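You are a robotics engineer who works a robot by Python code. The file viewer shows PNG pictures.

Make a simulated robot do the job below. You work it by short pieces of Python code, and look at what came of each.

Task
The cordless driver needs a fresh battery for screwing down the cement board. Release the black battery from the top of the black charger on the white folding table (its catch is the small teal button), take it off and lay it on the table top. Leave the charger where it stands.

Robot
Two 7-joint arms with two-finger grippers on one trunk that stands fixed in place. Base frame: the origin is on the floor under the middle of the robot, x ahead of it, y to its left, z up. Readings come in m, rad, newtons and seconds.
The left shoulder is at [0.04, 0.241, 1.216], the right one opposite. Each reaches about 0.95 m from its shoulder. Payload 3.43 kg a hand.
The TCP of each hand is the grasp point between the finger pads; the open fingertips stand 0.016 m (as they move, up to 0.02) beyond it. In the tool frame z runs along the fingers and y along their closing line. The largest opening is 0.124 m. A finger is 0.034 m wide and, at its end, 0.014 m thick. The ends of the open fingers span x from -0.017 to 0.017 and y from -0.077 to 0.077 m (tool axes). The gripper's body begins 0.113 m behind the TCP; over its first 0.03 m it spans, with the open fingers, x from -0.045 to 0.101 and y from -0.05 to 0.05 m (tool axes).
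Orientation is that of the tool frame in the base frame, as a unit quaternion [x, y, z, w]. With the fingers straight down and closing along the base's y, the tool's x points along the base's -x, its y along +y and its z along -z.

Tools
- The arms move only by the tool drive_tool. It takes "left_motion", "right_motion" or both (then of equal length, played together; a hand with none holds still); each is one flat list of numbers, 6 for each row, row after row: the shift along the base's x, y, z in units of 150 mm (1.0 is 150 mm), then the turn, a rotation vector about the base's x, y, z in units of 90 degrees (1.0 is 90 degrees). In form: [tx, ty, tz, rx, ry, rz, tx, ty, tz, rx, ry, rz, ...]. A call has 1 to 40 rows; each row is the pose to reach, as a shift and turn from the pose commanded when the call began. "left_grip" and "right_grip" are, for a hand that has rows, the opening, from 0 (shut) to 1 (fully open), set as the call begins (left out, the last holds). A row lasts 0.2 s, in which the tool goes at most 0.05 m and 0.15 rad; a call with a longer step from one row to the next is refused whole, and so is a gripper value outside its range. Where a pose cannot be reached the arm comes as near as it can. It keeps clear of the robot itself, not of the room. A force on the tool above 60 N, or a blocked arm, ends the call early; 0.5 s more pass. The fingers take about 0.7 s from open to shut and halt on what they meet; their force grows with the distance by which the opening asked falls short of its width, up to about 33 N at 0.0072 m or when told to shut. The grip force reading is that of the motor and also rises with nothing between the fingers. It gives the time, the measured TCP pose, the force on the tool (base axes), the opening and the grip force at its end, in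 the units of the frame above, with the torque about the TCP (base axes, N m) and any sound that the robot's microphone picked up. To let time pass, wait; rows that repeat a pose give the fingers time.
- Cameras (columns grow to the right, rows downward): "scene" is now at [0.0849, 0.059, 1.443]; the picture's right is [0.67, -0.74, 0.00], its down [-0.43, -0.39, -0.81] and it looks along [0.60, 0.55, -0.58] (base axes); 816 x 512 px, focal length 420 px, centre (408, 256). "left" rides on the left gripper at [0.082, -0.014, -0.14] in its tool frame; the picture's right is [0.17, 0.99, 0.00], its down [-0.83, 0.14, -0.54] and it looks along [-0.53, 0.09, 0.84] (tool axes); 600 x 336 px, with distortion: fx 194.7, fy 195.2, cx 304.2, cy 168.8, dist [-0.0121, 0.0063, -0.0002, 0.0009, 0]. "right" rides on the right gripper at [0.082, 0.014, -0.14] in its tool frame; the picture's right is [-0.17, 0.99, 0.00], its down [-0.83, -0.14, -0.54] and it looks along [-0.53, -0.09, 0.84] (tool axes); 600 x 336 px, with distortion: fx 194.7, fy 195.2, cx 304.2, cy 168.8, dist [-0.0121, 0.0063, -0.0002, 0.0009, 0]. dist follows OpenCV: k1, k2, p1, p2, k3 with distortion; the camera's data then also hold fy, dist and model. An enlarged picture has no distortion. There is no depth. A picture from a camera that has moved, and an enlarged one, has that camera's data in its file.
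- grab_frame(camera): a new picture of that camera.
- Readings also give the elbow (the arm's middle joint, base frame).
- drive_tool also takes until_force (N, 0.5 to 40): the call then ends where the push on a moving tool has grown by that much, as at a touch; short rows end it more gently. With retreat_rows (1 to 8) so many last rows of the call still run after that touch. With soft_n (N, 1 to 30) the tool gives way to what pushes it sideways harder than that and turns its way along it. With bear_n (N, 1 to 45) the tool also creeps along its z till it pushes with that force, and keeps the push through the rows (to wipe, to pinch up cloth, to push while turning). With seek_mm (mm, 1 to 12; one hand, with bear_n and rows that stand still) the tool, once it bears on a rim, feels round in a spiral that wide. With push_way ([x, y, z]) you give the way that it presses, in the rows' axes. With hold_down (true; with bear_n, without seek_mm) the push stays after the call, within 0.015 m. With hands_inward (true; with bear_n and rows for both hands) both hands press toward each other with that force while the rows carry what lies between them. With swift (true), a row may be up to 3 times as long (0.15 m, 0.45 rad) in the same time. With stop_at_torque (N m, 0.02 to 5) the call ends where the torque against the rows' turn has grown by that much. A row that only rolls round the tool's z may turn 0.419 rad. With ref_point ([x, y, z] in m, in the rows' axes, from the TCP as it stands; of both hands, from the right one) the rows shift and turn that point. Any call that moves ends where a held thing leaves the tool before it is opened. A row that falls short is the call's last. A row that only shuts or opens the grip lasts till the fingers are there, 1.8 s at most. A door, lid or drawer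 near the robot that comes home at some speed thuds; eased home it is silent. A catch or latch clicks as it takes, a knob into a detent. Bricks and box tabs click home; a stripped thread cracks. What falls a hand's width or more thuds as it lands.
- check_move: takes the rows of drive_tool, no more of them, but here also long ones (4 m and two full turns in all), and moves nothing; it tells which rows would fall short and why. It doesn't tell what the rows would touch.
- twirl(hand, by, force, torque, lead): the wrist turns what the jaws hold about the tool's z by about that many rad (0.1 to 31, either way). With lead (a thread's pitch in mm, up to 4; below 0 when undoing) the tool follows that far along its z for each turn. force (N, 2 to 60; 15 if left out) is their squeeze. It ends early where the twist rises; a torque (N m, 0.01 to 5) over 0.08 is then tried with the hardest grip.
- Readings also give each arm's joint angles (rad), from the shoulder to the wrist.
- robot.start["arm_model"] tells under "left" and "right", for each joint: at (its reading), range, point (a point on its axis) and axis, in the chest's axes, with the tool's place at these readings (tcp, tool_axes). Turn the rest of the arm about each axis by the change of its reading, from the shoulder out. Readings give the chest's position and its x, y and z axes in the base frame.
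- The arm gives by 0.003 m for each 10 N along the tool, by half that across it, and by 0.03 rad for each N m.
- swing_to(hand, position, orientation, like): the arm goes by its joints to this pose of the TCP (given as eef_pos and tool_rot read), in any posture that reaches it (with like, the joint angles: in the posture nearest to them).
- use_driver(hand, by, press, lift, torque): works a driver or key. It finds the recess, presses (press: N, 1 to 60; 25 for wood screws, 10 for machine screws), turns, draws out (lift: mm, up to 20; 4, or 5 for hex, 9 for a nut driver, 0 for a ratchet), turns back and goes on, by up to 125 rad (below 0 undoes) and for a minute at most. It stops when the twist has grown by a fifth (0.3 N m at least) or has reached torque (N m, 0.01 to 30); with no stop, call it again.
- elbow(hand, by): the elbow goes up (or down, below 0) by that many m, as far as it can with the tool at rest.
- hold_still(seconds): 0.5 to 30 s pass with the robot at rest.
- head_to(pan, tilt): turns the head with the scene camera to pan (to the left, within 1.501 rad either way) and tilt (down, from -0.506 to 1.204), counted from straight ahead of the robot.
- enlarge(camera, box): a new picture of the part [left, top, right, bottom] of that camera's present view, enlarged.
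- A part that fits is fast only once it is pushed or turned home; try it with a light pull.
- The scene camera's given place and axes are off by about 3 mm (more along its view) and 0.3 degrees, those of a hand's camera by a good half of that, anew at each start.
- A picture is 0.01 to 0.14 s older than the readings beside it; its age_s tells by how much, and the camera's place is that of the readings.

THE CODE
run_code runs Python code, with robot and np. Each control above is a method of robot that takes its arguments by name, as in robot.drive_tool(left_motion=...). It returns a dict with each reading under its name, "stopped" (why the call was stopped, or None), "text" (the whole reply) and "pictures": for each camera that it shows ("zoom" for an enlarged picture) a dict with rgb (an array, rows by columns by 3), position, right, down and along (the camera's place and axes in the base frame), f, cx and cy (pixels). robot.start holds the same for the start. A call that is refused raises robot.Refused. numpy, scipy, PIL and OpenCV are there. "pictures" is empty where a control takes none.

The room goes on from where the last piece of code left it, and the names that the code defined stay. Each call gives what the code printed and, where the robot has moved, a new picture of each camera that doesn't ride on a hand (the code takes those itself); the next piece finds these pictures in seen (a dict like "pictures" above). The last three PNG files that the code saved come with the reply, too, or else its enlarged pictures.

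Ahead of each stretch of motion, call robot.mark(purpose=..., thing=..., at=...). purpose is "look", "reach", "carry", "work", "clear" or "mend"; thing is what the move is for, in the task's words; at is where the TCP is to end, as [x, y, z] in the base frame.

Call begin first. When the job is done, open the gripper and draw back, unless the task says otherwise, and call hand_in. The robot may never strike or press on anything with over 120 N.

Request:
begin()

```text
The code runs in /workdir/runs/start0.
time_s: 0.0
left_eef_pos: [0.4414, 0.6134, 1.0095]
left_tool_rot: [0.0, 1.0, 0.0, 0.0]
left_ft_force: [-0.4, -1.4, 0.3]
left_torque: [0.03, -0.01, -0.01]
left_grip_width: 0.1242
left_grip_force: 0.1
left_joint angles: [1.485, 0.047, 1.367, 1.524, 0.88, 2.217, 0.803]
left_elbow: [0.4051, 0.2892, 1.1911]
right_eef_pos: [0.3991, 0.1142, 1.0515]
right_tool_rot: [-0.327, 0.945, 0.0, 0.0]
right_ft_force: [-0.7, 0.1, -0.4]
right_torque: [-0.03, -0.02, -0.02]
right_grip_width: 0.1241
right_grip_force: 0.1
right_joint angles: [2.082, -0.019, -1.868, 1.686, 2.501, -1.48, 1.306]
right_elbow: [0.3612, -0.2039, 1.3863]
chest position: [0.0, 0.0, 1.2158]
chest axes: [[1.0, 0.0, 0.0], [0.0, 1.0, 0.0], [0.0, 0.0, 1.0]]
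head pan, tilt: [0.738, 0.623]
at 0 s; pictures: scene
```

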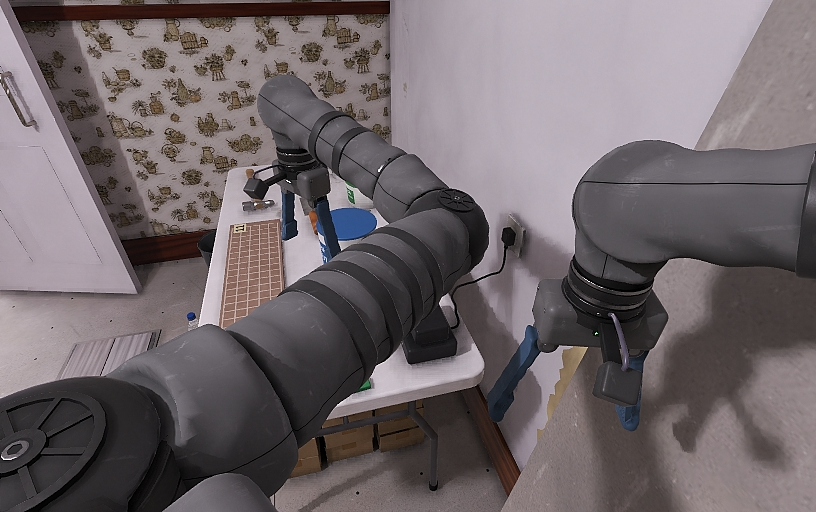

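```python
from PIL import Image
import json
def save(p,name,scale=1):
    im=Image.fromarray(p['rgb'])
    if scale!=1: im=im.resize((int(im.width*scale),int(im.height*scale)),Image.LANCZOS)
    im.save(name)
def cam(p):
    return {k:(np.round(v,4).tolist() if k!='rgb' and not isinstance(v,str) else (v if isinstance(v,str) else v.shape)) for k,v in p.items()}
print(robot.start.keys())
print(robot.start['arm_model'])
l=robot.grab_frame(camera='left'); r=robot.grab_frame(camera='right')
print(l['text'])
L0=l['pictures']['left'];R0=r['pictures']['right']
print(cam(L0));print(cam(R0))
save(L0,'l.png',2);save(R0,'r.png',2)
z=robot.enlarge(camera='scene',box=[340,260,540,420])
Z0=z['pictures']['zoom'];print(cam(Z0))
save(Z0,'z.png')
```

```text
dict_keys(['stopped', 'text', 'time_s', 'left_eef_pos', 'left_tool_rot', 'left_ft_force', 'left_torque', 'left_grip_width', 'left_grip_force', 'left_joint angles', 'left_elbow', 'right_eef_pos', 'right_tool_rot', 'right_ft_force', 'right_torque', 'right_grip_width', 'right_grip_force', 'right_joint angles', 'right_elbow', 'chest position', 'chest axes', 'head pan, tilt', 'pictures', 'arm_model'])
{'left': {'at': [1.48562, 0.04695, 1.36677, 1.52297, 0.88017, 2.21727, 0.80268], 'range': [[-1.15192, 2.96706], [-0.40143, 2.56563], [-2.56563, 2.56563], [0.03491, 2.51327], [-2.86234, 2.86234], [-2.86234, 2.86234], [-3.00197, 3.00197]], 'point': [[0.04, 0.1684, 0.0], [0.04, 0.2413, 0.0], [0.1494, 0.2464, -0.0093], [0.4037, 0.289, -0.0247], [0.4368, 0.3932, -0.0062], [0.4411, 0.6148, 0.0394], [0.4411, 0.6148, -0.0156]], 'axis': [[0.0, -1.0, 0.0], [0.085, 0.0, 0.9964], [-0.9953, -0.0469, 0.0849], [0.0927, -0.2025, 0.9749], [-0.019, -0.9793, -0.2016], [-0.6229, -0.6016, 0.5001], [0.0, 0.0, 1.0]], 'slides': [False, False, False, False, False, False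, False], 'tcp': [0.4411, 0.6148, -0.2056], 'tool_axes': [[-1.0, 0.0001, 0.0], [0.0001, 1.0, 0.0], [0.0, 0.0, -1.0]]}, 'right': {'at': [2.08235, -0.0185, -1.86698, 1.68581, 2.50088, -1.48056, 1.30568], 'range': [[-1.15192, 2.96706], [-0.40143, 2.56563], [-2.56563, 2.56563], [0.03491, 2.51327], [-2.86234, 2.86234], [-2.86234, 2.86234], [-3.00197, 3.00197]], 'point': [[0.04, -0.1683, 0.0], [0.04, -0.2412, 0.0], [0.1358, -0.2392, 0.0538], [0.3633, -0.2046, 0.1711], [0.3936, -0.0997, 0.1515], [0.3996, 0.1148, 0.0796], [0.3997, 0.1148, 0.0246]], 'axis': [[0.0, -1.0, 0.0], [0.4896, 0.0, -0.872], [0.8718, 0.0186, 0.4895], [-0.473, 0.2918, 0.8314], [0.0265, 0.9479, -0.3176], [0.7975, 0.3379, -0.4999], [0.0003, 0.0001, -1.0]], 'slides': [False, False, False, False, False, False, False], 'tcp': [0.3997, 0.1148, -0.1654], 'tool_axes': [[-0.7864, -0.6178, -0.0003], [-0.6178, 0.7864, -0.0001], [0.0003, 0.0001, -1.0]]}}
taken
{'position': [0.3581, 0.5997, 1.1518], 'right': [-0.1644, 0.9864, 0.0007], 'down': [0.8313, 0.1382, 0.5384], 'along': [0.531, 0.0891, -0.8427], 'f': 194.7, 'cx': 304.2, 'cy': 168.8, 'fy': 195.2, 'dist': [-0.0121, 0.0063, -0.0002, 0.0009, 0.0], 'model': 'radial', 'age_s': 0.013, 'rgb': (336, 600, 3)}
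{'position': [0.3274, 0.0736, 1.1893], 'right': [-0.4779, 0.8784, 0.0001], 'down': [0.7398, 0.4025, 0.5391], 'along': [0.4735, 0.2577, -0.8423], 'f': 194.7, 'cx': 304.2, 'cy': 168.8, 'fy': 195.2, 'dist': [-0.0121, 0.0063, -0.0002, 0.0009, 0.0], 'model': 'radial', 'age_s': 0.045, 'rgb': (336, 600, 3)}
{'position': [0.0849, 0.059, 1.443], 'right': [0.6733, -0.7394, 0.0], 'down': [-0.4317, -0.3932, -0.8118], 'along': [0.6002, 0.5466, -0.5839], 'f': 1344.5, 'cx': 305.6, 'cy': -12.8, 'age_s': 0.028, 'rgb': (512, 816, 3)}
at 0 s; pictures: l.png, r.png, z.png
```

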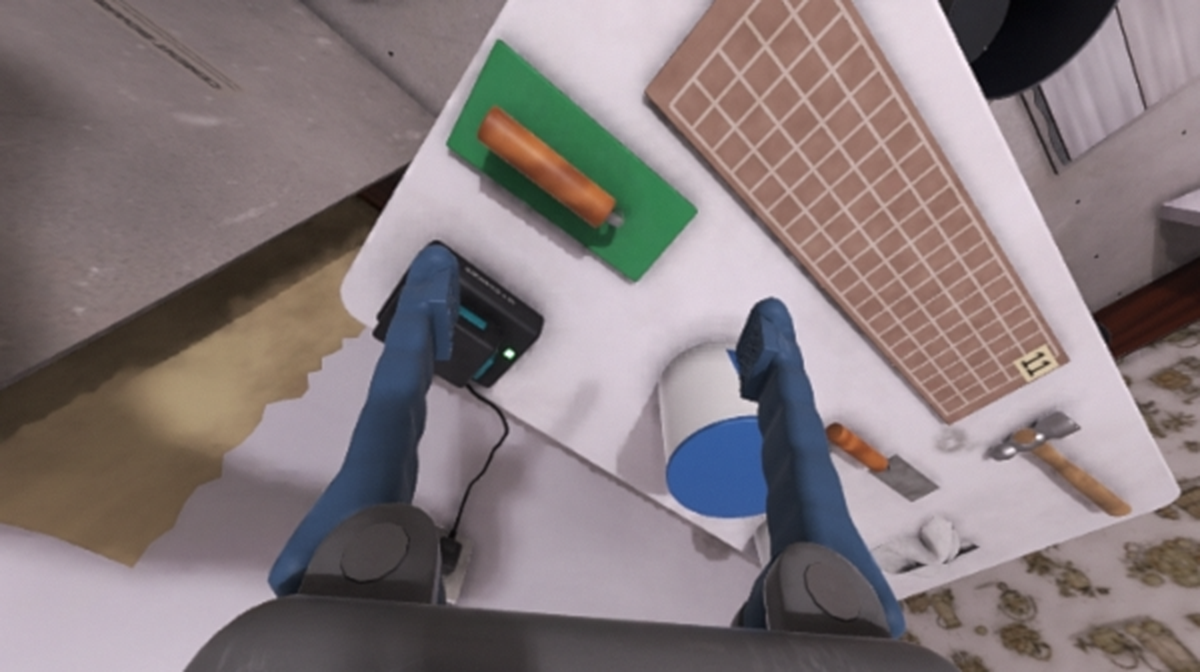

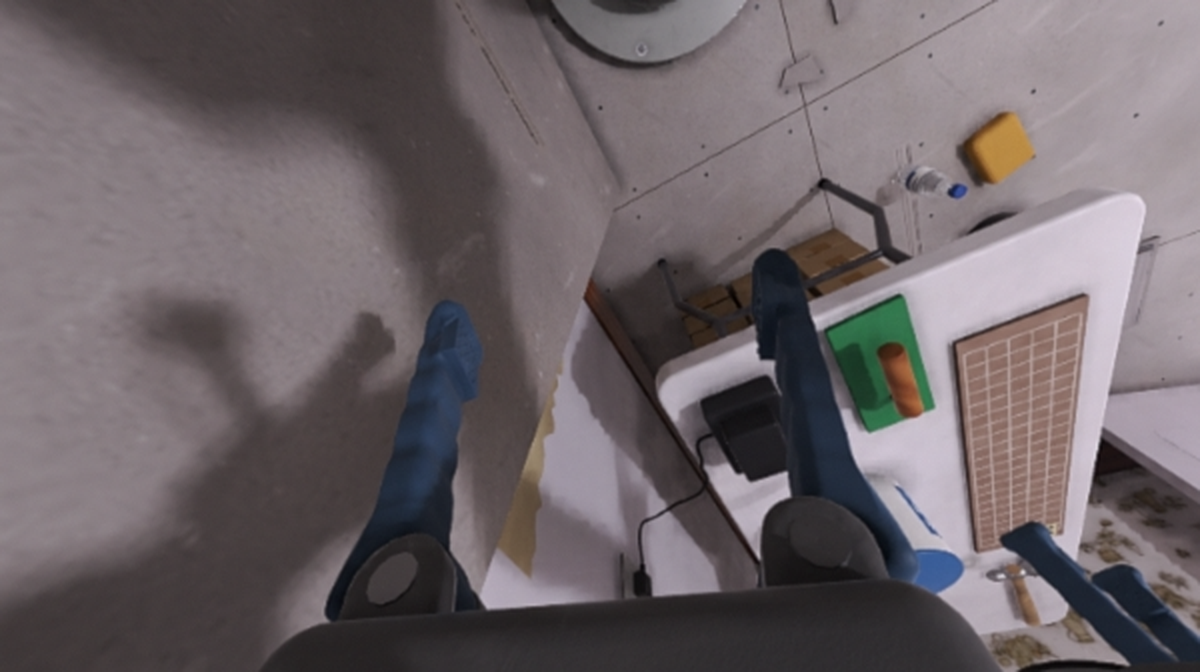

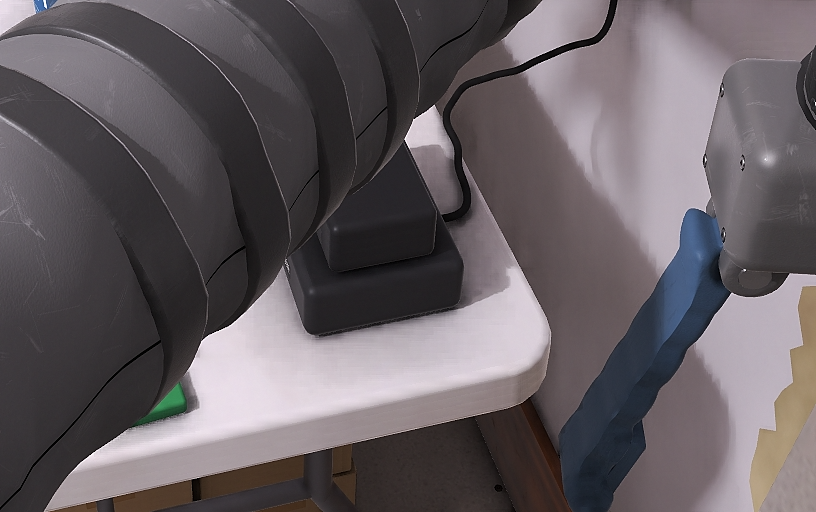

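```python
S0=robot.start['pictures']['scene']
zl=robot.enlarge(camera='left',box=[170,105,300,205])['pictures']['zoom'];print(cam(zl))
zr=robot.enlarge(camera='right',box=[320,165,450,255])['pictures']['zoom'];print(cam(zr))
def bright(p,name,g=0.6,scale=1):
    a=(255*(p['rgb']/255.)**g).astype(np.uint8)
    im=Image.fromarray(a)
    if scale!=1: im=im.resize((int(im.width*scale),int(im.height*scale)),Image.LANCZOS)
    im.save(name)
bright(zl,'zl.png',scale=2);bright(zr,'zr.png',scale=2)
zs=robot.enlarge(camera='scene',box=[385,290,485,375])['pictures']['zoom'];print(cam(zs))
bright(zs,'zs.png',scale=1.5)
```

```text
{'position': [0.3581, 0.5997, 1.1518], 'right': [-0.1644, 0.9864, 0.0007], 'down': [0.8313, 0.1382, 0.5384], 'along': [0.531, 0.0891, -0.8427], 'f': 644.1, 'cx': 530.4, 'cy': 211.6, 'age_s': 0.013, 'rgb': (332, 600, 3)}
{'position': [0.3274, 0.0736, 1.1893], 'right': [-0.4779, 0.8784, 0.0001], 'down': [0.7398, 0.4025, 0.5391], 'along': [0.4735, 0.2577, -0.8423], 'f': 716.2, 'cx': 1.7, 'cy': 14.0, 'age_s': 0.045, 'rgb': (332, 600, 3)}
{'position': [0.0849, 0.059, 1.443], 'right': [0.6733, -0.7394, 0.0], 'down': [-0.4317, -0.3932, -0.8118], 'along': [0.6002, 0.5466, -0.5839], 'f': 2530.7, 'cx': 245.4, 'cy': -204.8, 'age_s': 0.028, 'rgb': (512, 816, 3)}
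at 0 s; pictures: zl.png, zr.png, zs.png
```

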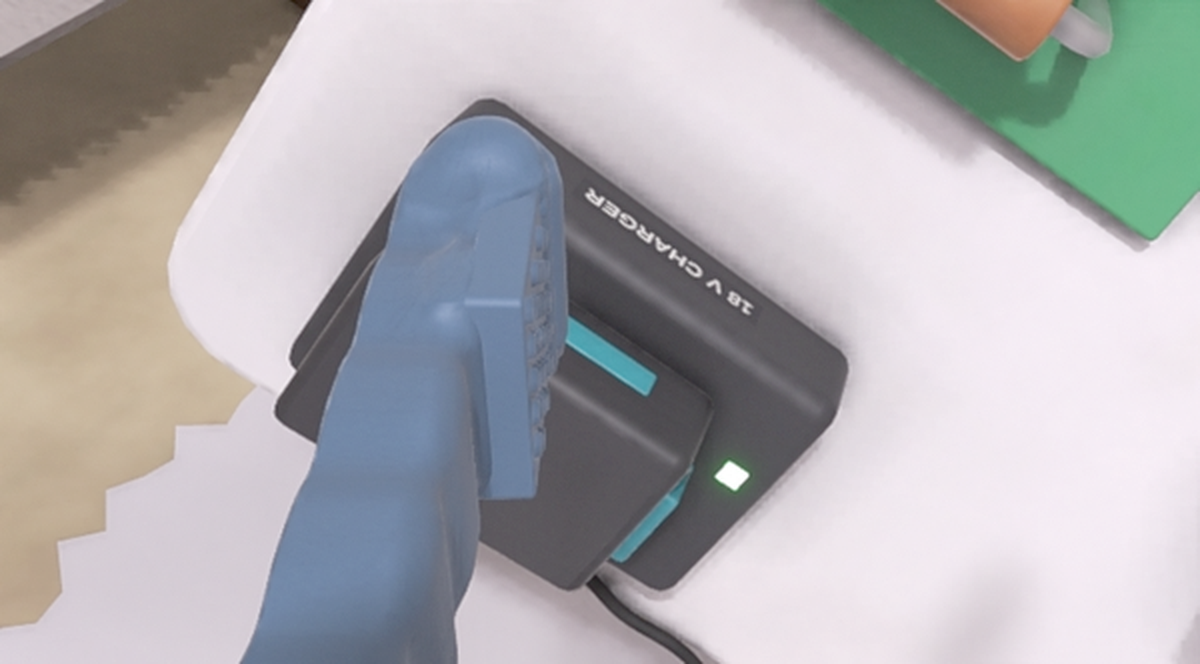

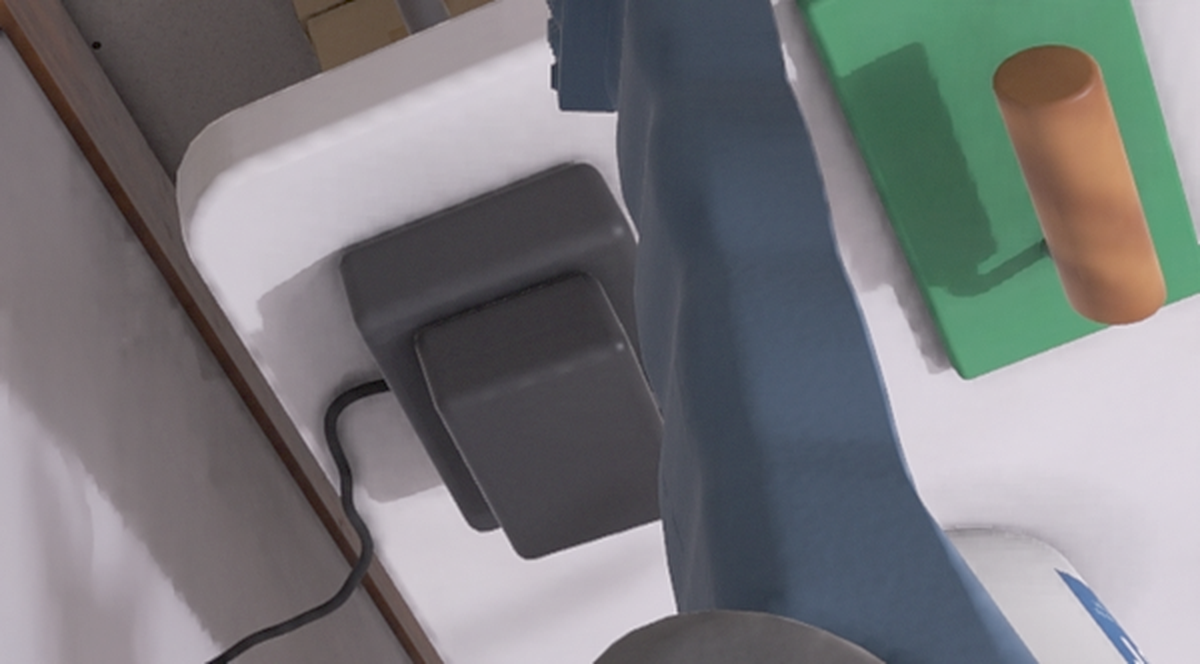

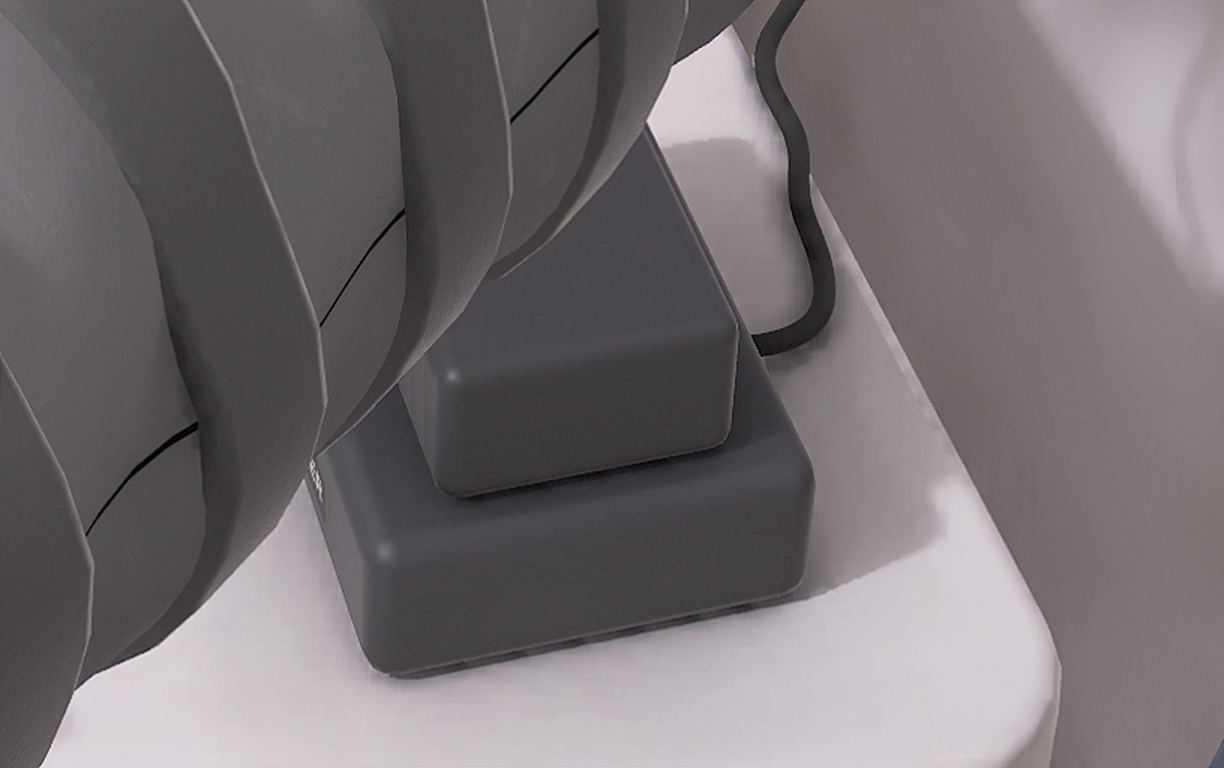

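```python
from scipy.optimize import least_squares
from scipy.spatial.transform import Rotation as Rot
import cv2
def ray(p,u,v):
    if 'dist' in p:
        K=np.array([[p['f'],0,p['cx']],[0,p['fy'],p['cy']],[0,0,1.]])
        x,y=cv2.undistortPoints(np.array([[[u,v]]],float),K,np.array(p['dist']))[0,0]
    else: x=(u-p['cx'])/p['f'];y=(v-p['cy'])/p['f']
    d=np.array(p['right'])*x+np.array(p['down'])*y+np.array(p['along'])
    return np.array(p['position']),d/np.linalg.norm(d)
def proj(p,X):
    d=np.array(X)-np.array(p['position'])
    z=d@np.array(p['along']);x=d@np.array(p['right'])/z;y=d@np.array(p['down'])/z
    if 'dist' in p:
        k1,k2,p1,p2,k3=p['dist'];r2=x*x+y*y;k=1+k1*r2+k2*r2*r2
        x,y=x*k+2*p1*x*y+p2*(r2+2*x*x),y*k+p1*(r2+2*y*y)+2*p2*x*y
        return np.array([p['f']*x+p['cx'],p['fy']*y+p['cy']])
    return np.array([p['f']*x+p['cx'],p['f']*y+p['cy']])
def onz(p,u,v,z):
    o,d=ray(p,u,v);return o+d*(z-o[2])/d[2]
def tri(*obs):
    A=np.zeros((3,3));b=np.zeros(3)
    for p,u,v in obs:
        o,d=ray(p,u,v);M=np.eye(3)-np.outer(d,d);A+=M;b+=M@o
    X=np.linalg.solve(A,b);return X,[np.round(proj(p,X)-[u,v],1) for p,u,v in obs]
# local: a = along long axis (toward far end), b = toward room side(left), 
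obs=[ # cam, scale, obj, sa, sb, top, u, v
(zs,1.5,'c',-1,1,0,383,682),(zs,1.5,'c',-1,-1,0,805,592),(zs,1.5,'c',-1,1,1,380,548),(zs,1.5,'c',-1,-1,1,817,467),
(zs,1.5,'b',-1,1,0,448,502),(zs,1.5,'b',-1,-1,0,730,445),(zs,1.5,'b',-1,1,1,448,375),(zs,1.5,'b',-1,-1,1,740,318),
(zr,2,'c',-1,-1,0,338,253),(zr,2,'c',-1,1,0,595,157),(zr,2,'c',-1,-1,1,360,335),(zr,2,'c',-1,1,1,625,228),(zr,2,'c',1,-1,1,478,537),
(zr,2,'b',-1,-1,0,413,333),(zr,2,'b',-1,1,0,592,268),(zr,2,'b',-1,-1,1,438,405),(zr,2,'b',-1,1,1,625,345),(zr,2,'b',1,-1,1,522,563),
(zl,2,'c',-1,1,0,485,92),(zl,2,'c',1,1,0,853,358),(zl,2,'c',1,1,1,833,422),(zl,2,'c',1,-1,1,668,598),(zl,2,'c',-1,-1,1,285,358),
(zl,2,'b',-1,-1,1,270,415),(zl,2,'b',1,-1,1,572,595),(zl,2,'b',1,1,1,685,470),(zl,2,'b',1,1,0,714,402)]
def corner(q,o,sa,sb,t):
    cx,cy,th,zt,cl,cw,ch,ba,bb,bl,bw,bh=q
    a=np.array([np.cos(th),np.sin(th),0]);b=np.array([-np.sin(th),np.cos(th),0])
    C=np.array([cx,cy,zt])
    if o=='c': return C+a*sa*cl/2+b*sb*cw/2+[0,0,ch*t]
    return C+a*(ba+sa*bl/2)+b*(bb+sb*bw/2)+[0,0,ch+bh*t]
def res(q):
    r=[]
    for p,s,o,sa,sb,t,u,v in obs:
        X=corner(q,o,sa,sb,t)
        dist=np.linalg.norm(X-p['position'])
        r+=list((proj(p,X)-np.array([u,v])/s)/p['f']*dist*1000)
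    return np.array(r)
f=least_squares(res,[0.5,0.4,0.9,0.74,0.15,0.11,0.04,0,0,0.11,0.075,0.045])
print(np.round(f.x,4),np.degrees(f.x[2]));print(np.round(res(f.x).reshape(-1,2),1))
Q=f.x
```

```text
[ 0.6029  0.4745  0.9762  0.7446  0.1447  0.1037  0.042  -0.0113 -0.0011
  0.0987  0.0685  0.0401] 55.93459294045052
[[ 4.9 -0.9]
 [ 5.8  1.1]
 [ 5.6  1.7]
 [ 5.8  1.6]
 [ 5.4  0. ]
 [ 6.4  1.1]
 [ 5.9  0.7]
 [ 6.3  1.8]
 [ 4.3 -0.8]
 [ 1.7  0.8]
 [ 4.1 -4.3]
 [ 5.7  0.5]
 [ 2.3  2. ]
 [ 3.4 -1.4]
 [ 2.1  0.1]
 [ 4.1  1.5]
 [ 4.7  0.4]
 [ 1.8  0.4]
 [ 5.2 -0.1]
 [-0.2  1. ]
 [ 0.8  0.2]
 [-3.  -1.1]
 [ 0.9  0.6]
 [ 4.1 -0. ]
 [-1.1 -1.4]
 [ 1.5 -1.4]
 [ 1.7 -1.6]]
at 0 s; pictures: none, as the robot has not moved
```

```python
zl2=robot.enlarge(camera='left',box=[215,145,275,200])['pictures']['zoom'];print(cam(zl2))
bright(zl2,'zl.png',scale=2)
zt=0.745
for n,(u,v) in dict(t1=(485,368),t2=(330,405),t3=(200,320),t4=(228,172),t5=(447,295),t6=(470,378)).items(): print(n,np.round(onz(S0,u,v,zt),3))
for n,(u,v) in dict(corner=(340,295),e1=(505,0),e2=(400,180),w1=(500,405),w2=(755,565),g1=(497,40),g2=(446,148),g3=(635,283),g4=(698,210),m1=(645,95),m2=(948,423),bucket=(700,345),bucket2=(660,385)).items(): print(n,np.round(onz(L0,u/2,v/2,zt),3))
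print('wall floor',np.round(onz(S0,470,395,0),3),np.round(onz(S0,508,490,0),3))
print('plug',tri((S0,508,237),(L0,450/2,552/2),(R0,642/2,580/2)))
save(S0,'s.png',1.6)
```

```text
{'position': [0.3581, 0.5997, 1.1518], 'right': [-0.1644, 0.9864, 0.0007], 'down': [0.8313, 0.1382, 0.5384], 'along': [0.531, 0.0891, -0.8427], 'f': 1174.7, 'cx': 658.4, 'cy': 143.5, 'age_s': 0.013, 'rgb': (332, 600, 3)}
t1 [0.616 0.326 0.745]
t2 [0.343 0.495 0.745]
t3 [0.283 0.9   0.745]
t4 [0.744 1.619 0.745]
t5 [0.744 0.526 0.745]
t6 [0.574 0.334 0.745]
corner [0.608 0.325 0.745]
e1 [0.312 0.508 0.745]
e2 [0.466 0.409 0.745]
w1 [0.749 0.512 0.745]
w2 [1.095 1.018 0.745]
g1 [0.339 0.502 0.745]
g2 [0.43  0.455 0.745]
g3 [0.537 0.66  0.745]
g4 [0.446 0.708 0.745]
m1 [0.357 0.633 0.745]
m2 [0.678 1.152 0.745]
bucket [0.606 0.758 0.745]
bucket2 [0.677 0.724 0.745]
wall floor [1.027 0.579 0.   ] [0.809 0.27  0.   ]
plug (array([0.92785154, 0.47171155, 0.85297969]), [array([2.4, 0.6]), array([ 0.8, -1.7]), array([1.4, 1.5])])
at 0 s; pictures: zl.png, s.png
```

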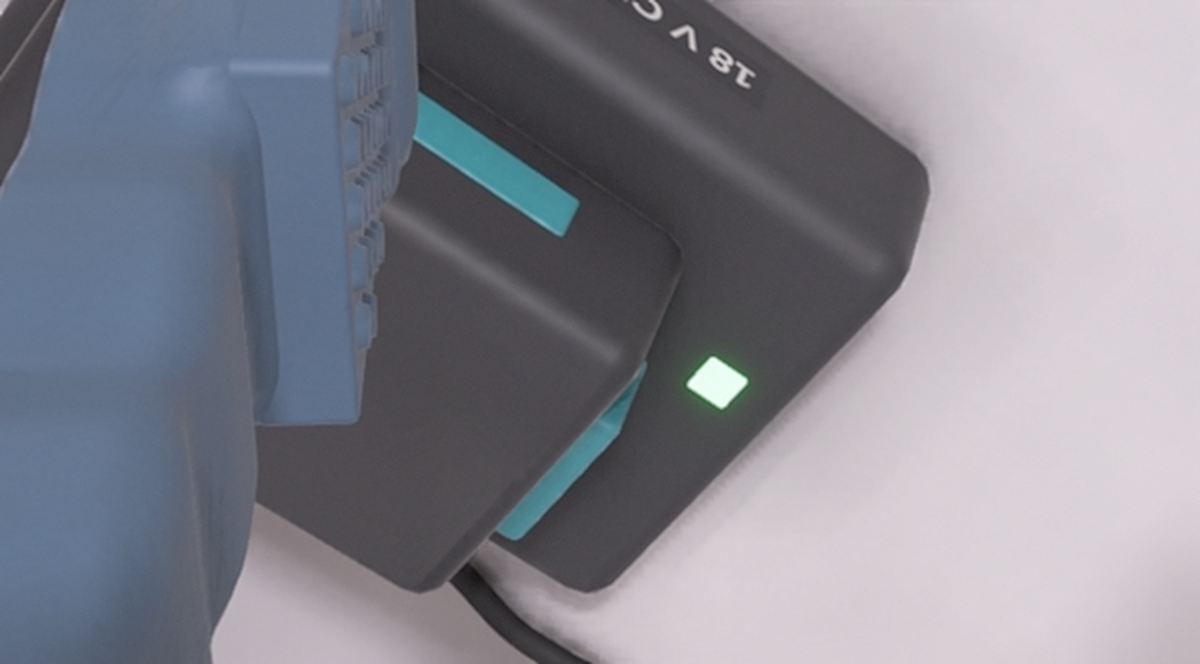

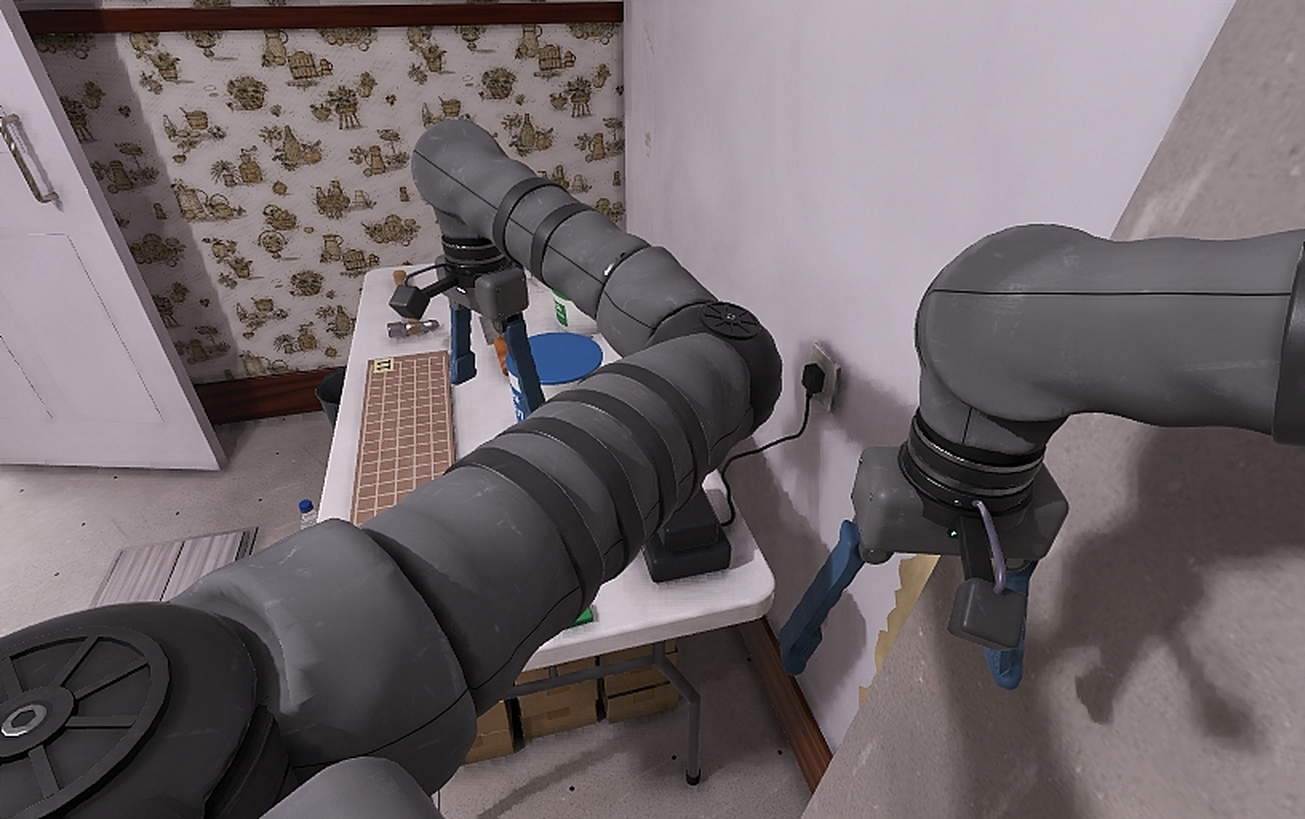

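```python
th=Q[2];A=np.array([np.cos(th),np.sin(th),0]);B=np.array([-np.sin(th),np.cos(th),0]);Zv=np.array([0,0,1.])
def smooth(n):
    t=np.arange(1,n+1)/n
    return t*t*(3-2*t)
def rows_to(dp,rv=(0,0,0),n=None,ease=True):
    dp=np.array(dp,float);rv=np.array(rv,float)
    if n is None: n=int(np.ceil(max(np.linalg.norm(dp)/0.028,np.linalg.norm(rv)/0.085,2)))
    s=smooth(n) if ease else np.arange(1,n+1)/n
    return [float(x) for k in s for x in list(dp*k/0.15)+list(rv*k/(np.pi/2))]
def show(r,h='left'):
    print('stopped',r['stopped'],'t',r['time_s'])
    for k in ['eef_pos','tool_rot','ft_force','torque','grip_width','grip_force','joint angles','elbow']: print(' ',k,r.get(h+'_'+k))
    for line in r['text'].split('\n'):
        if not line.startswith(('left_','right_','chest','head','time')): print('  >',line)
pL=np.array(robot.start['left_eef_pos'])
pre=np.array([0.599,0.467,0.885])
print(robot.check_move(left_motion=rows_to(pre-pL,[0,0,th-np.pi/2]))['text'])
print(robot.check_move(left_motion=rows_to(pre-pL-[0,0,0.12],[0,0,th-np.pi/2],n=2))['text'])
# right hand: grip the charger across its width from the near end
pR=np.array(robot.start['right_eef_pos']);RR=Rot.from_quat(robot.start['right_tool_rot'])
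C=np.array([Q[0],Q[1],Q[3]])
for tilt in [15,25,35,45,60]:
    t=np.radians(tilt);z=A*np.cos(t)-Zv*np.sin(t);y=B;x=np.cross(y,z)
    Rt=Rot.from_matrix(np.c_[x,y,z]);tgt=C-A*0.055+[0,0,0.025]
    print(tilt,robot.check_move(right_motion=rows_to(tgt-pR,(Rt*RR.inv()).as_rotvec(),n=4))['text'])
```

```text
every row is in reach
every row is in reach
15 right hand would fall short: row 4 (row 4: the arm would meet the robot's body; short by 0.06 m and 0.175 rad; no clear posture reaches the last pose from here)
25 right hand would fall short: row 4 (row 4: the arm would meet the robot's body; short by 0.066 m and 0.175 rad; no clear posture reaches the last pose from here)
35 right hand would fall short: row 3, 4 (row 3: the arm would meet the robot's body; short by 0.011 m and 0.017 rad; no clear posture reaches the last pose from here)
45 right hand would fall short: row 3, 4 (row 3: joint 2 at its end (1 is at the shoulder); short by 0.039 m and 0.07 rad; no clear posture reaches the last pose from here)
60 right hand would fall short: row 2, 3, 4 (row 2: the arm would meet the other arm; short by 0.046 m and 0.07 rad; no clear posture reaches the last pose from here)
at 0 s; pictures: scene
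```

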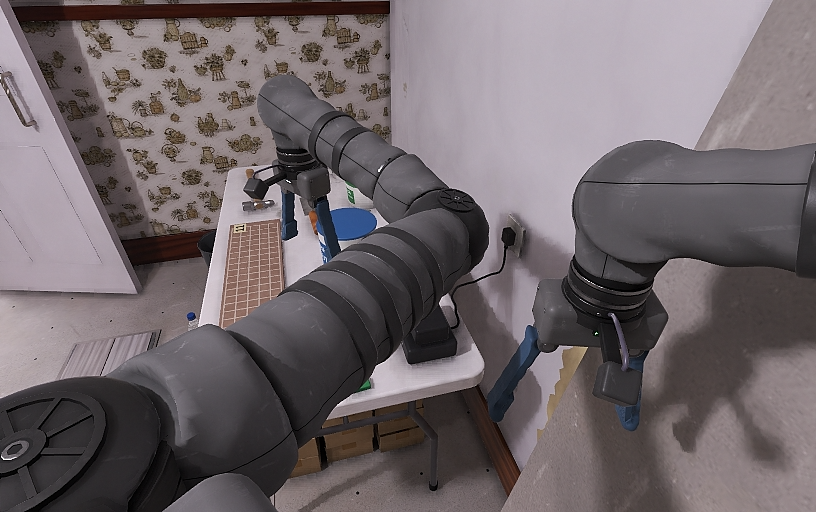

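```python
robot.mark(purpose='reach',thing='black battery',at=[0.599,0.467,0.812])
r=robot.drive_tool(left_motion=rows_to(pre-pL,[0,0,th-np.pi/2]),left_grip=1.0)
show(r)
L1=robot.grab_frame(camera='left')['pictures']['left'];print(cam(L1))
bright(L1,'l.png',scale=2)
u,v=proj(L1,[0.6,0.47,0.80]);print(u,v)
zl3=robot.enlarge(camera='left',box=[int(u-90),int(v-50),int(u+90),int(v+50)])['pictures']['zoom']
bright(zl3,'zl.png',scale=2)
```

```text
stopped None t 3.1
  eef_pos [0.5975, 0.4693, 0.8844]
  tool_rot [0.293, 0.956, 0.001, 0.001]
  ft_force [0.6, 0.0, 0.7]
  torque [-0.03, -0.01, -0.02]
  grip_width 0.1242
  grip_force 0.1
  joint angles [1.677, -0.14, 2.021, 1.225, 0.904, 1.424, 1.127]
  elbow [0.4079, 0.2186, 1.2374]
  > left joints allow a turn about the tool's z of: [4.363, 0.0]
{'position': [0.5212, 0.5031, 1.0254], 'right': [0.4134, 0.9106, 0.0015], 'down': [0.7648, -0.3482, 0.5421], 'along': [0.4942, -0.2229, -0.8403], 'f': 194.7, 'cx': 304.2, 'cy': 168.8, 'fy': 195.2, 'dist': [-0.0121, 0.0063, -0.0002, 0.0009, 0.0], 'model': 'radial', 'age_s': 0.042, 'rgb': (336, 600, 3)}
305.9392761379137 127.0829792722338
at 3 s; pictures: scene, l.png, zl.png
```

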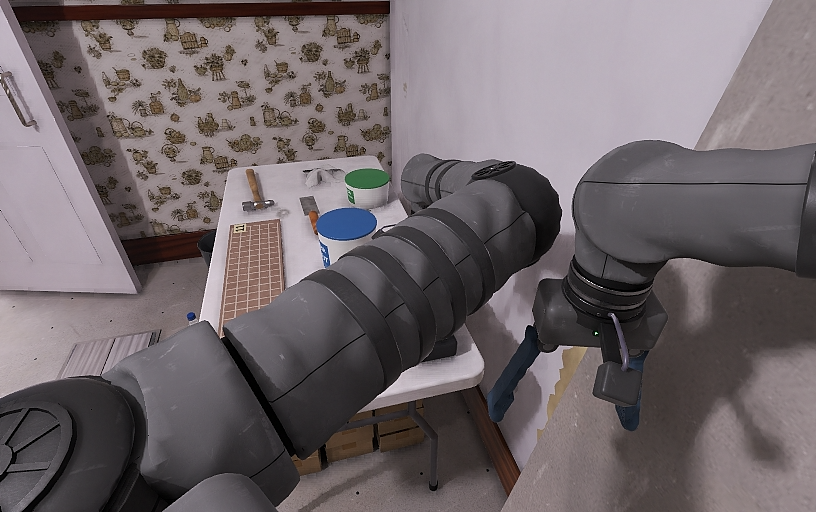

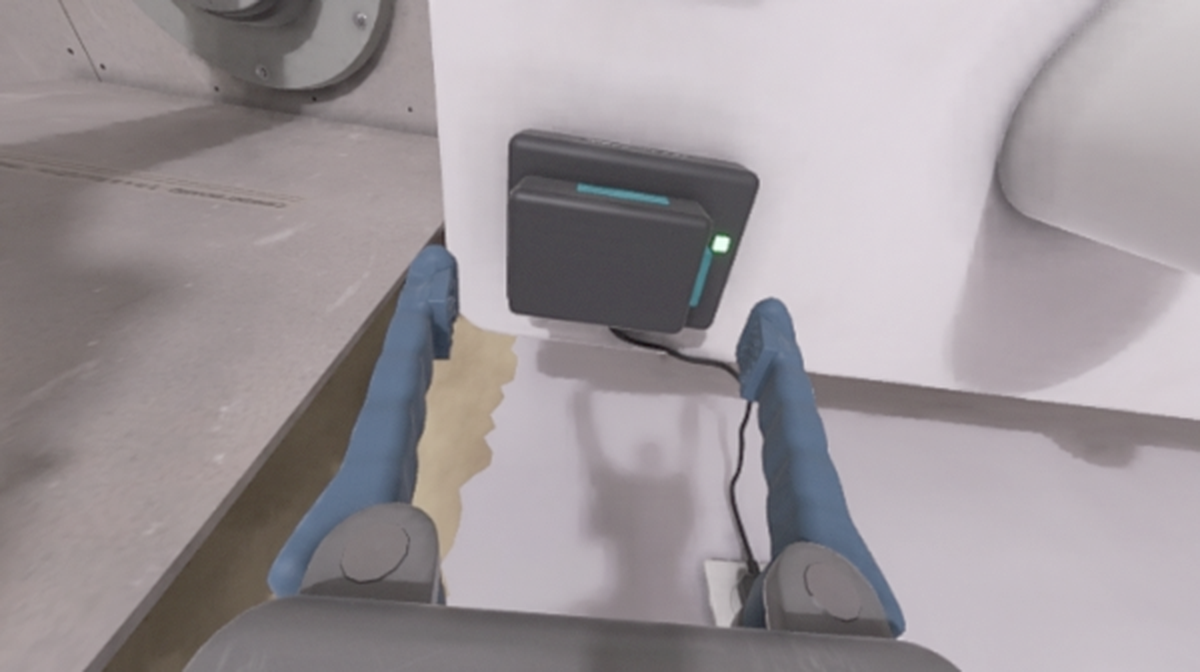

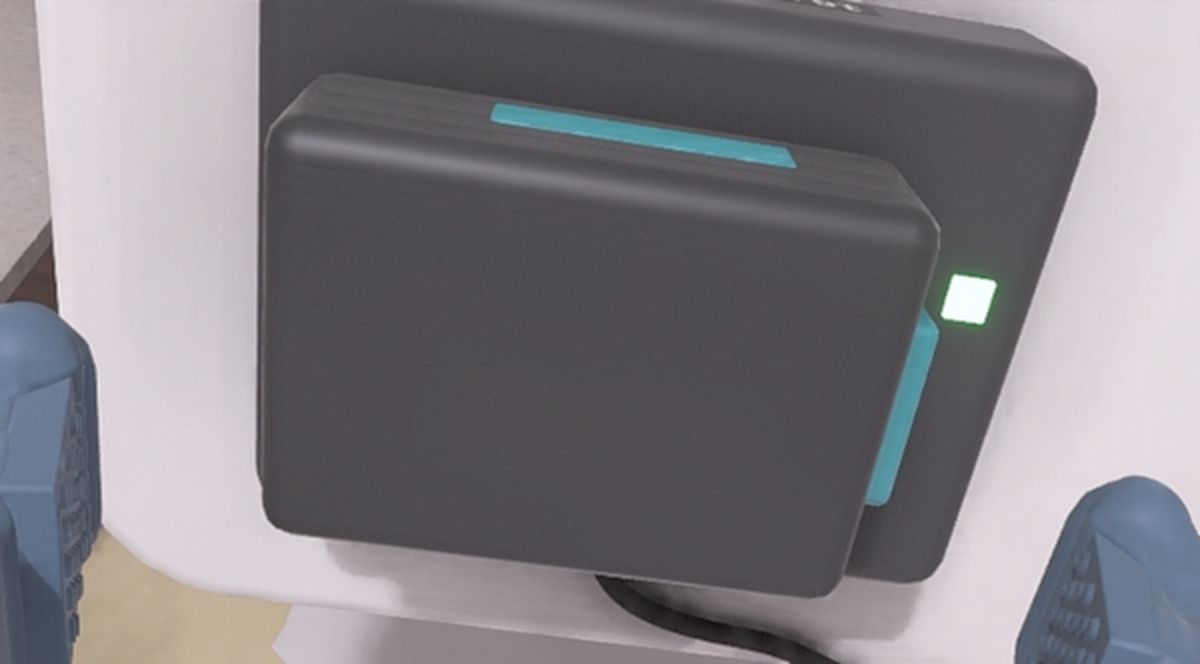

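```python
def loc(X): d=np.array(X)-C; return np.round([d@A,d@B,X[2]],4)
for n,a,b in [('led',(717,382),(969,299)),('btn top room',(620,430),(938,330)),('btn top wall',(517,542),(886,506)),('btn bot room',(647,365),(925,308)),('stripe bot',(580,203),(790,150)),('stripe top',(563,237),(797,168))]:
    X,e=tri((zl2,a[0]/2,a[1]/2),(zl3,b[0]/2,b[1]/2));print(n,loc(X),e)
for z in [0.820,0.825,0.83]:
    print(z,[loc(onz(zl3,u/2,v/2,z)).tolist() for u,v in [(266,160),(263,490),(938,250),(845,570),(300,533),(800,597),(300,125),(900,210)]])
print('tcp',loc(r['left_eef_pos']))
u,v=proj(L1,C+A*0.045+[0,0,0.065])
zl4=robot.enlarge(camera='left',box=[int(u-45),int(v-30),int(u+45),int(v+30)])['pictures']['zoom']
bright(zl4,'zl.png',scale=2)
```

```text
led [0.0586 0.0161 0.7953] [array([1.4, 2.2]), array([-2.3, -1.2])]
btn top room [0.044  0.0198 0.8275] [array([1.3, 2. ]), array([-2.2, -1.2])]
btn top wall [ 0.0444 -0.0114  0.8294] [array([1.2, 2. ]), array([-2. , -1.2])]
btn bot room [0.0465 0.0165 0.8047] [array([3.9, 6. ]), array([-6.4, -3.4])]
stripe bot [0.0172 0.0384 0.8061] [array([2.7, 2.7]), array([-3.6, -1.2])]
stripe top [0.0172 0.0381 0.8167] [array([2.3, 2.4]), array([-3.2, -1.1])]
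0.82 [[-0.0637, 0.0261, 0.82], [-0.0624, -0.0318, 0.82], [0.0433, 0.03, 0.82], [0.0448, -0.0306, 0.82], [-0.0555, -0.0396, 0.82], [0.038, -0.0378, 0.82], [-0.0587, 0.0322, 0.82], [0.0354, 0.0351, 0.82]]
0.825 [[-0.0626, 0.0275, 0.825], [-0.0614, -0.029, 0.825], [0.0417, 0.0313, 0.825], [0.0432, -0.0279, 0.825], [-0.0547, -0.0366, 0.825], [0.0366, -0.0349, 0.825], [-0.0578, 0.0335, 0.825], [0.034, 0.0363, 0.825]]
0.83 [[-0.0616, 0.0289, 0.83], [-0.0604, -0.0262, 0.83], [0.0401, 0.0326, 0.83], [0.0415, -0.0251, 0.83], [-0.0539, -0.0336, 0.83], [0.0351, -0.0319, 0.83], [-0.0569, 0.0347, 0.83], [0.0326, 0.0375, 0.83]]
tcp [-0.0073  0.0016  0.8844]
at 3 s; pictures: zl.png
```

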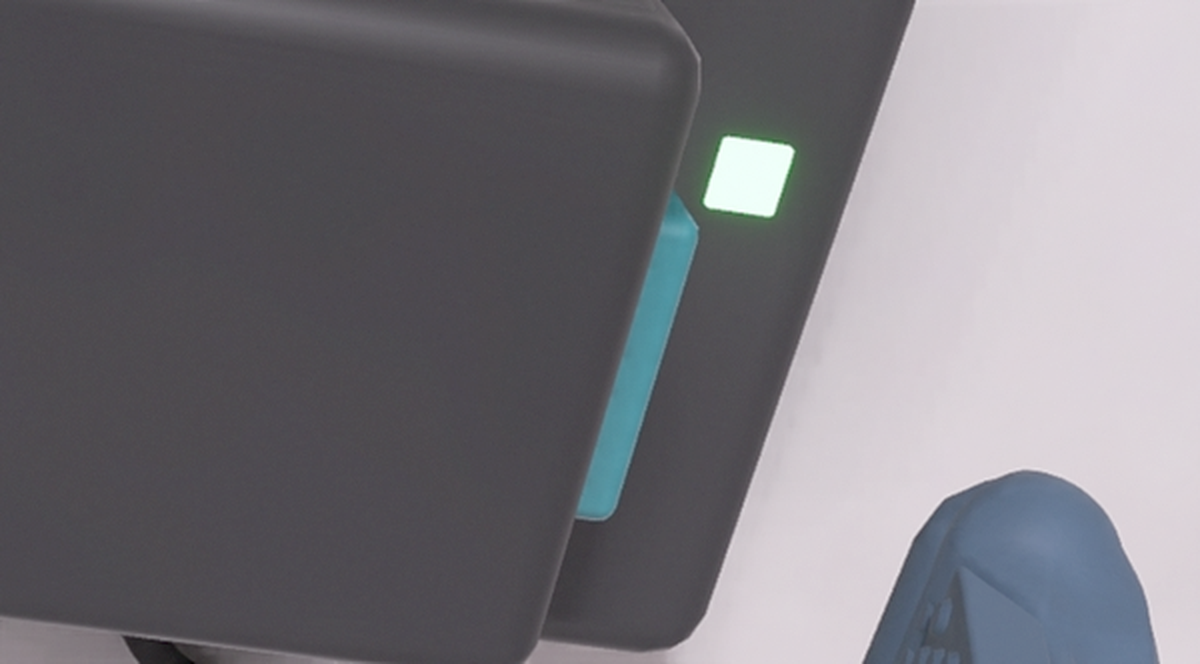

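```python
sil=[ # cam key, pic, scale, obj, points on the outline
('s',zs,1.5,'c',[(312,500),(345,596),(368,658),(420,671),(600,632),(780,596),(805,575),(814,500),(800,435),(765,362)]),
('s',zs,1.5,'b',[(405,403),(430,470),(480,495),(600,470),(710,448),(732,420),(737,340),(720,277),(660,152)]),
('r',zr,2,'c',[(355,244),(460,203),(565,165),(610,188),(632,228),(342,275),(353,320),(380,370),(430,452),(470,520),(490,530)]),
('r',zr,2,'b',[(430,324),(500,297),(570,271),(418,355),(432,397),(470,468),(512,545),(540,557),(650,524),(610,300),(650,388)]),
('l0',zl,2,'c',[(520,111),(680,225),(830,340),(846,380),(838,410),(800,458),(690,575),(470,105),(425,155),(380,215),(295,342)]),
('l0',zl,2,'b',[(280,400),(350,290),(290,425),(490,547),(555,585),(600,567),(675,487),(600,320),(700,390)]),
('l1',zl3,2,'b',[(266,160),(264,300),(263,490),(300,533),(550,565),(800,596),(843,575),(890,412),(936,255),(350,75),(870,156),(300,95),(915,190)]),
('l1',zl3,2,'c',[(259,20),(258,200),(257,450),(1095,110),(1020,335),(945,560),(900,582),(1010,28),(900,8),(1060,48)]),
]
pts=[('led',(717,382),(969,299)),('btn top room',(620,430),(938,330)),('btn top wall',(517,542),(886,506)),('stripe bot',(580,203),(790,150)),('stripe top',(563,237),(797,168))]
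def adj(p,e,e2=None):
    M=np.c_[p['right'],p['down'],p['along']]
    pos=np.array(p['position'])+M@e[:3]; M=M@Rot.from_rotvec(e[3:]).as_matrix()
    if e2 is not None: pos=pos+e2[:3]; M=Rot.from_rotvec(e2[3:]).as_matrix()@M
    q=dict(p);q.update(position=pos,right=M[:,0],down=M[:,1],along=M[:,2]);return q
def raybox(o,d,c,R,h):
    o=R.T@(o-c);d=R.T@d;t0=-o@d
    t=t0+np.linspace(-.1,.1,801)
    P=np.abs(o+t[:,None]*d)-h
    return (np.linalg.norm(np.maximum(P,0),axis=1)+np.minimum(P.max(1),0)).min()
sig=np.r_[[.003,.003,.005,.005,.005,.005],[.0017]*3,[.003]*3,[.0017]*3,[.003]*3,[.0007]*3,[.001]*3]
def res2(x):
    cx,cy,t,z0,cl,cw,z1,ba,bl,bw,z2,z3,rc,rb=x[:14];e=x[14:38]*sig
    R=Rot.from_rotvec([0,0,t]).as_matrix()
    def cp(k,p): return adj(p,e[0:6]) if k=='s' else adj(p,e[6:12]) if k=='r' else adj(p,e[12:18],e[18:24]) if k=='l0' else adj(p,e[12:18])
    out=[]
    for k,p,s,o,P in sil:
        p=cp(k,p)
        if o=='c': c=np.array([cx,cy,(z0+z1)/2]);h=np.array([cl,cw,z1-z0])/2-rc;rr=rc
        else: c=np.array([cx,cy,(z2+z3)/2])+R[:,0]*ba;h=np.array([bl,bw,z3-z2])/2-rb;rr=rb
        for u,v in P: out.append((raybox(*ray(p,u/s,v/s),c,R,h)-rr)/0.0005)
    for i,(n,a,b) in enumerate(pts):
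        X=x[38+3*i:41+3*i]
        out+=list(proj(cp('l0',zl2),X)-np.array(a)/2)+list(proj(cp('l1',zl3),X)-np.array(b)/2)
    out.append((x[40]-z1-0.0007)/0.0007)
    return np.r_[out,x[14:38]]
x0=np.r_[Q[0],Q[1],Q[2],0.745,0.148,0.106,0.79,-0.011,0.103,0.072,0.791,0.833,0.006,0.006,np.zeros(24),np.concatenate([tri((zl2,a[0]/2,a[1]/2),(zl3,b[0]/2,b[1]/2))[0] for n,a,b in pts])]
f2=least_squares(res2,x0,x_scale=np.r_[[.001]*14,[1]*24,[.001]*15],loss='soft_l1')
X2=f2.x
print(dict(zip('cx,cy,t,z0,cl,cw,z1,ba,bl,bw,z2,z3,rc,rb'.split(','),np.round(X2[:14],4))),np.degrees(X2[2]))
print(np.round(X2[14:38],1));print(np.round(f2.fun,1))
th2=X2[2];A2=np.array([np.cos(th2),np.sin(th2),0]);B2=np.array([-np.sin(th2),np.cos(th2),0]);C2=np.array([X2[0],X2[1],0])
def loc2(X): d=np.array(X)-C2; return np.round([d@A2,d@B2,X[2]],4)
for i,(n,a,b) in enumerate(pts): print(n,loc2(X2[38+3*i:41+3*i]))
print('tcp',loc2(r['left_eef_pos']))
```

```text
{'cx': np.float64(0.6062), 'cy': np.float64(0.4757), 't': np.float64(1.0004), 'z0': np.float64(0.7392), 'cl': np.float64(0.15), 'cw': np.float64(0.1094), 'z1': np.float64(0.7858), 'ba': np.float64(-0.0122), 'bl': np.float64(0.1051), 'bw': np.float64(0.0719), 'z2': np.float64(0.7851), 'z3': np.float64(0.8281), 'rc': np.float64(0.0089), 'rb': np.float64(0.0068)} 57.31661143345279
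[ 1.  -0.1  0.1  0.   1.1 -0.7  0.7  0.2 -0.4 -1.1 -0.   0.1 -0.1  0.8
  2.   0.3  0.5 -0.6 -0.   0.9 -0.4  0.3  0.2  0.4]
[ 0.  -0.1 -0.2 -0.3 -0.7  0.2  0.4  0.  -0.4 -0.1  0.3  0.4  0.5  0.2
  0.2 -0.1 -1.   0.6  1.   0.3  0.4 -1.6 -0.3  0.1 -1.   0.5  0.9 -1.4
 -2.1 -0.4 -0.5  0.4  0.5  0.5  0.5 -0.   0.4 -0.1  1.1  0.2 -0.3  0.6
  2.5 -0.2 -0.4 -0.2 -0.1  1.5  0.6 -1.7  0.3  0.1 -1.1  0.9 -1.4  0.4
  0.2 -0.4  0.4 -0.6 -1.4 -0.4 -0.2 -0.4 -0.3 -0.1 -0.3 -0.  -0.4 -0.4
 -0.5 -0.7  0.4  0.9  0.2  0.2  0.  -0.6 -0.2  0.8  0.7 -0.5  0.2  0.6
  0.4  0.  -0.4  0.1 -0.1 -0.2  0.2  0.1 -0.  -0.1  0.1  0.   0.3  0.3
 -0.5 -0.1 -0.  -0.   0.   0.   0.2  1.  -0.1  0.1  0.   1.1 -0.7  0.7
  0.2 -0.4 -1.1 -0.   0.1 -0.1  0.8  2.   0.3  0.5 -0.6 -0.   0.9 -0.4
  0.3  0.2  0.4]
led [0.0597 0.0118 0.7867]
btn top room [0.0449 0.016  0.8198]
btn top wall [ 0.0449 -0.0168  0.8203]
stripe bot [0.0177 0.0363 0.7995]
stripe top [0.0177 0.0359 0.8101]
tcp [-0.0101  0.0038  0.8844]
at 3 s; pictures: none, as the robot has not moved
```

```python
G=C2+A2*(-0.0113)+[0,0,0.813]
robot.mark(purpose='reach',thing='black battery and its teal button',at=G.tolist())
p=np.array(r['left_eef_pos'])
yaw=np.arctan2(*Rot.from_quat(r['left_tool_rot']).as_matrix()[[1,0],1])
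r=robot.drive_tool(left_motion=rows_to(G-p,[0,0,th2-yaw],n=8,ease=False),until_force=8)
show(r);print(loc2(r['left_eef_pos']))
L2=robot.grab_frame(camera='left')['pictures']['left']
bright(L2,'l.png',scale=2)
zl5=robot.enlarge(camera='left',box=[190,95,420,220])['pictures']['zoom']
bright(zl5,'zl.png',scale=2)
zr2=robot.enlarge(camera='right',box=[320,175,450,265])['pictures']['zoom'];bright(zr2,'zr.png',scale=2)
```

```text
stopped None t 6.6
  eef_pos [0.6015, 0.4648, 0.8134]
  tool_rot [0.283, 0.959, 0.0, 0.001]
  ft_force [0.2, 0.2, 0.9]
  torque [0.0, 0.01, 0.0]
  grip_width 0.1242
  grip_force 0.1
  joint angles [1.609, -0.075, 2.162, 1.134, 0.915, 1.25, 1.255]
  elbow [0.41, 0.2401, 1.2097]
  > left joints allow a turn about the tool's z of: [4.538, 0.0]
[-0.0117 -0.002   0.8134]
at 7 s; pictures: scene, l.png, zl.png, zr.png
```

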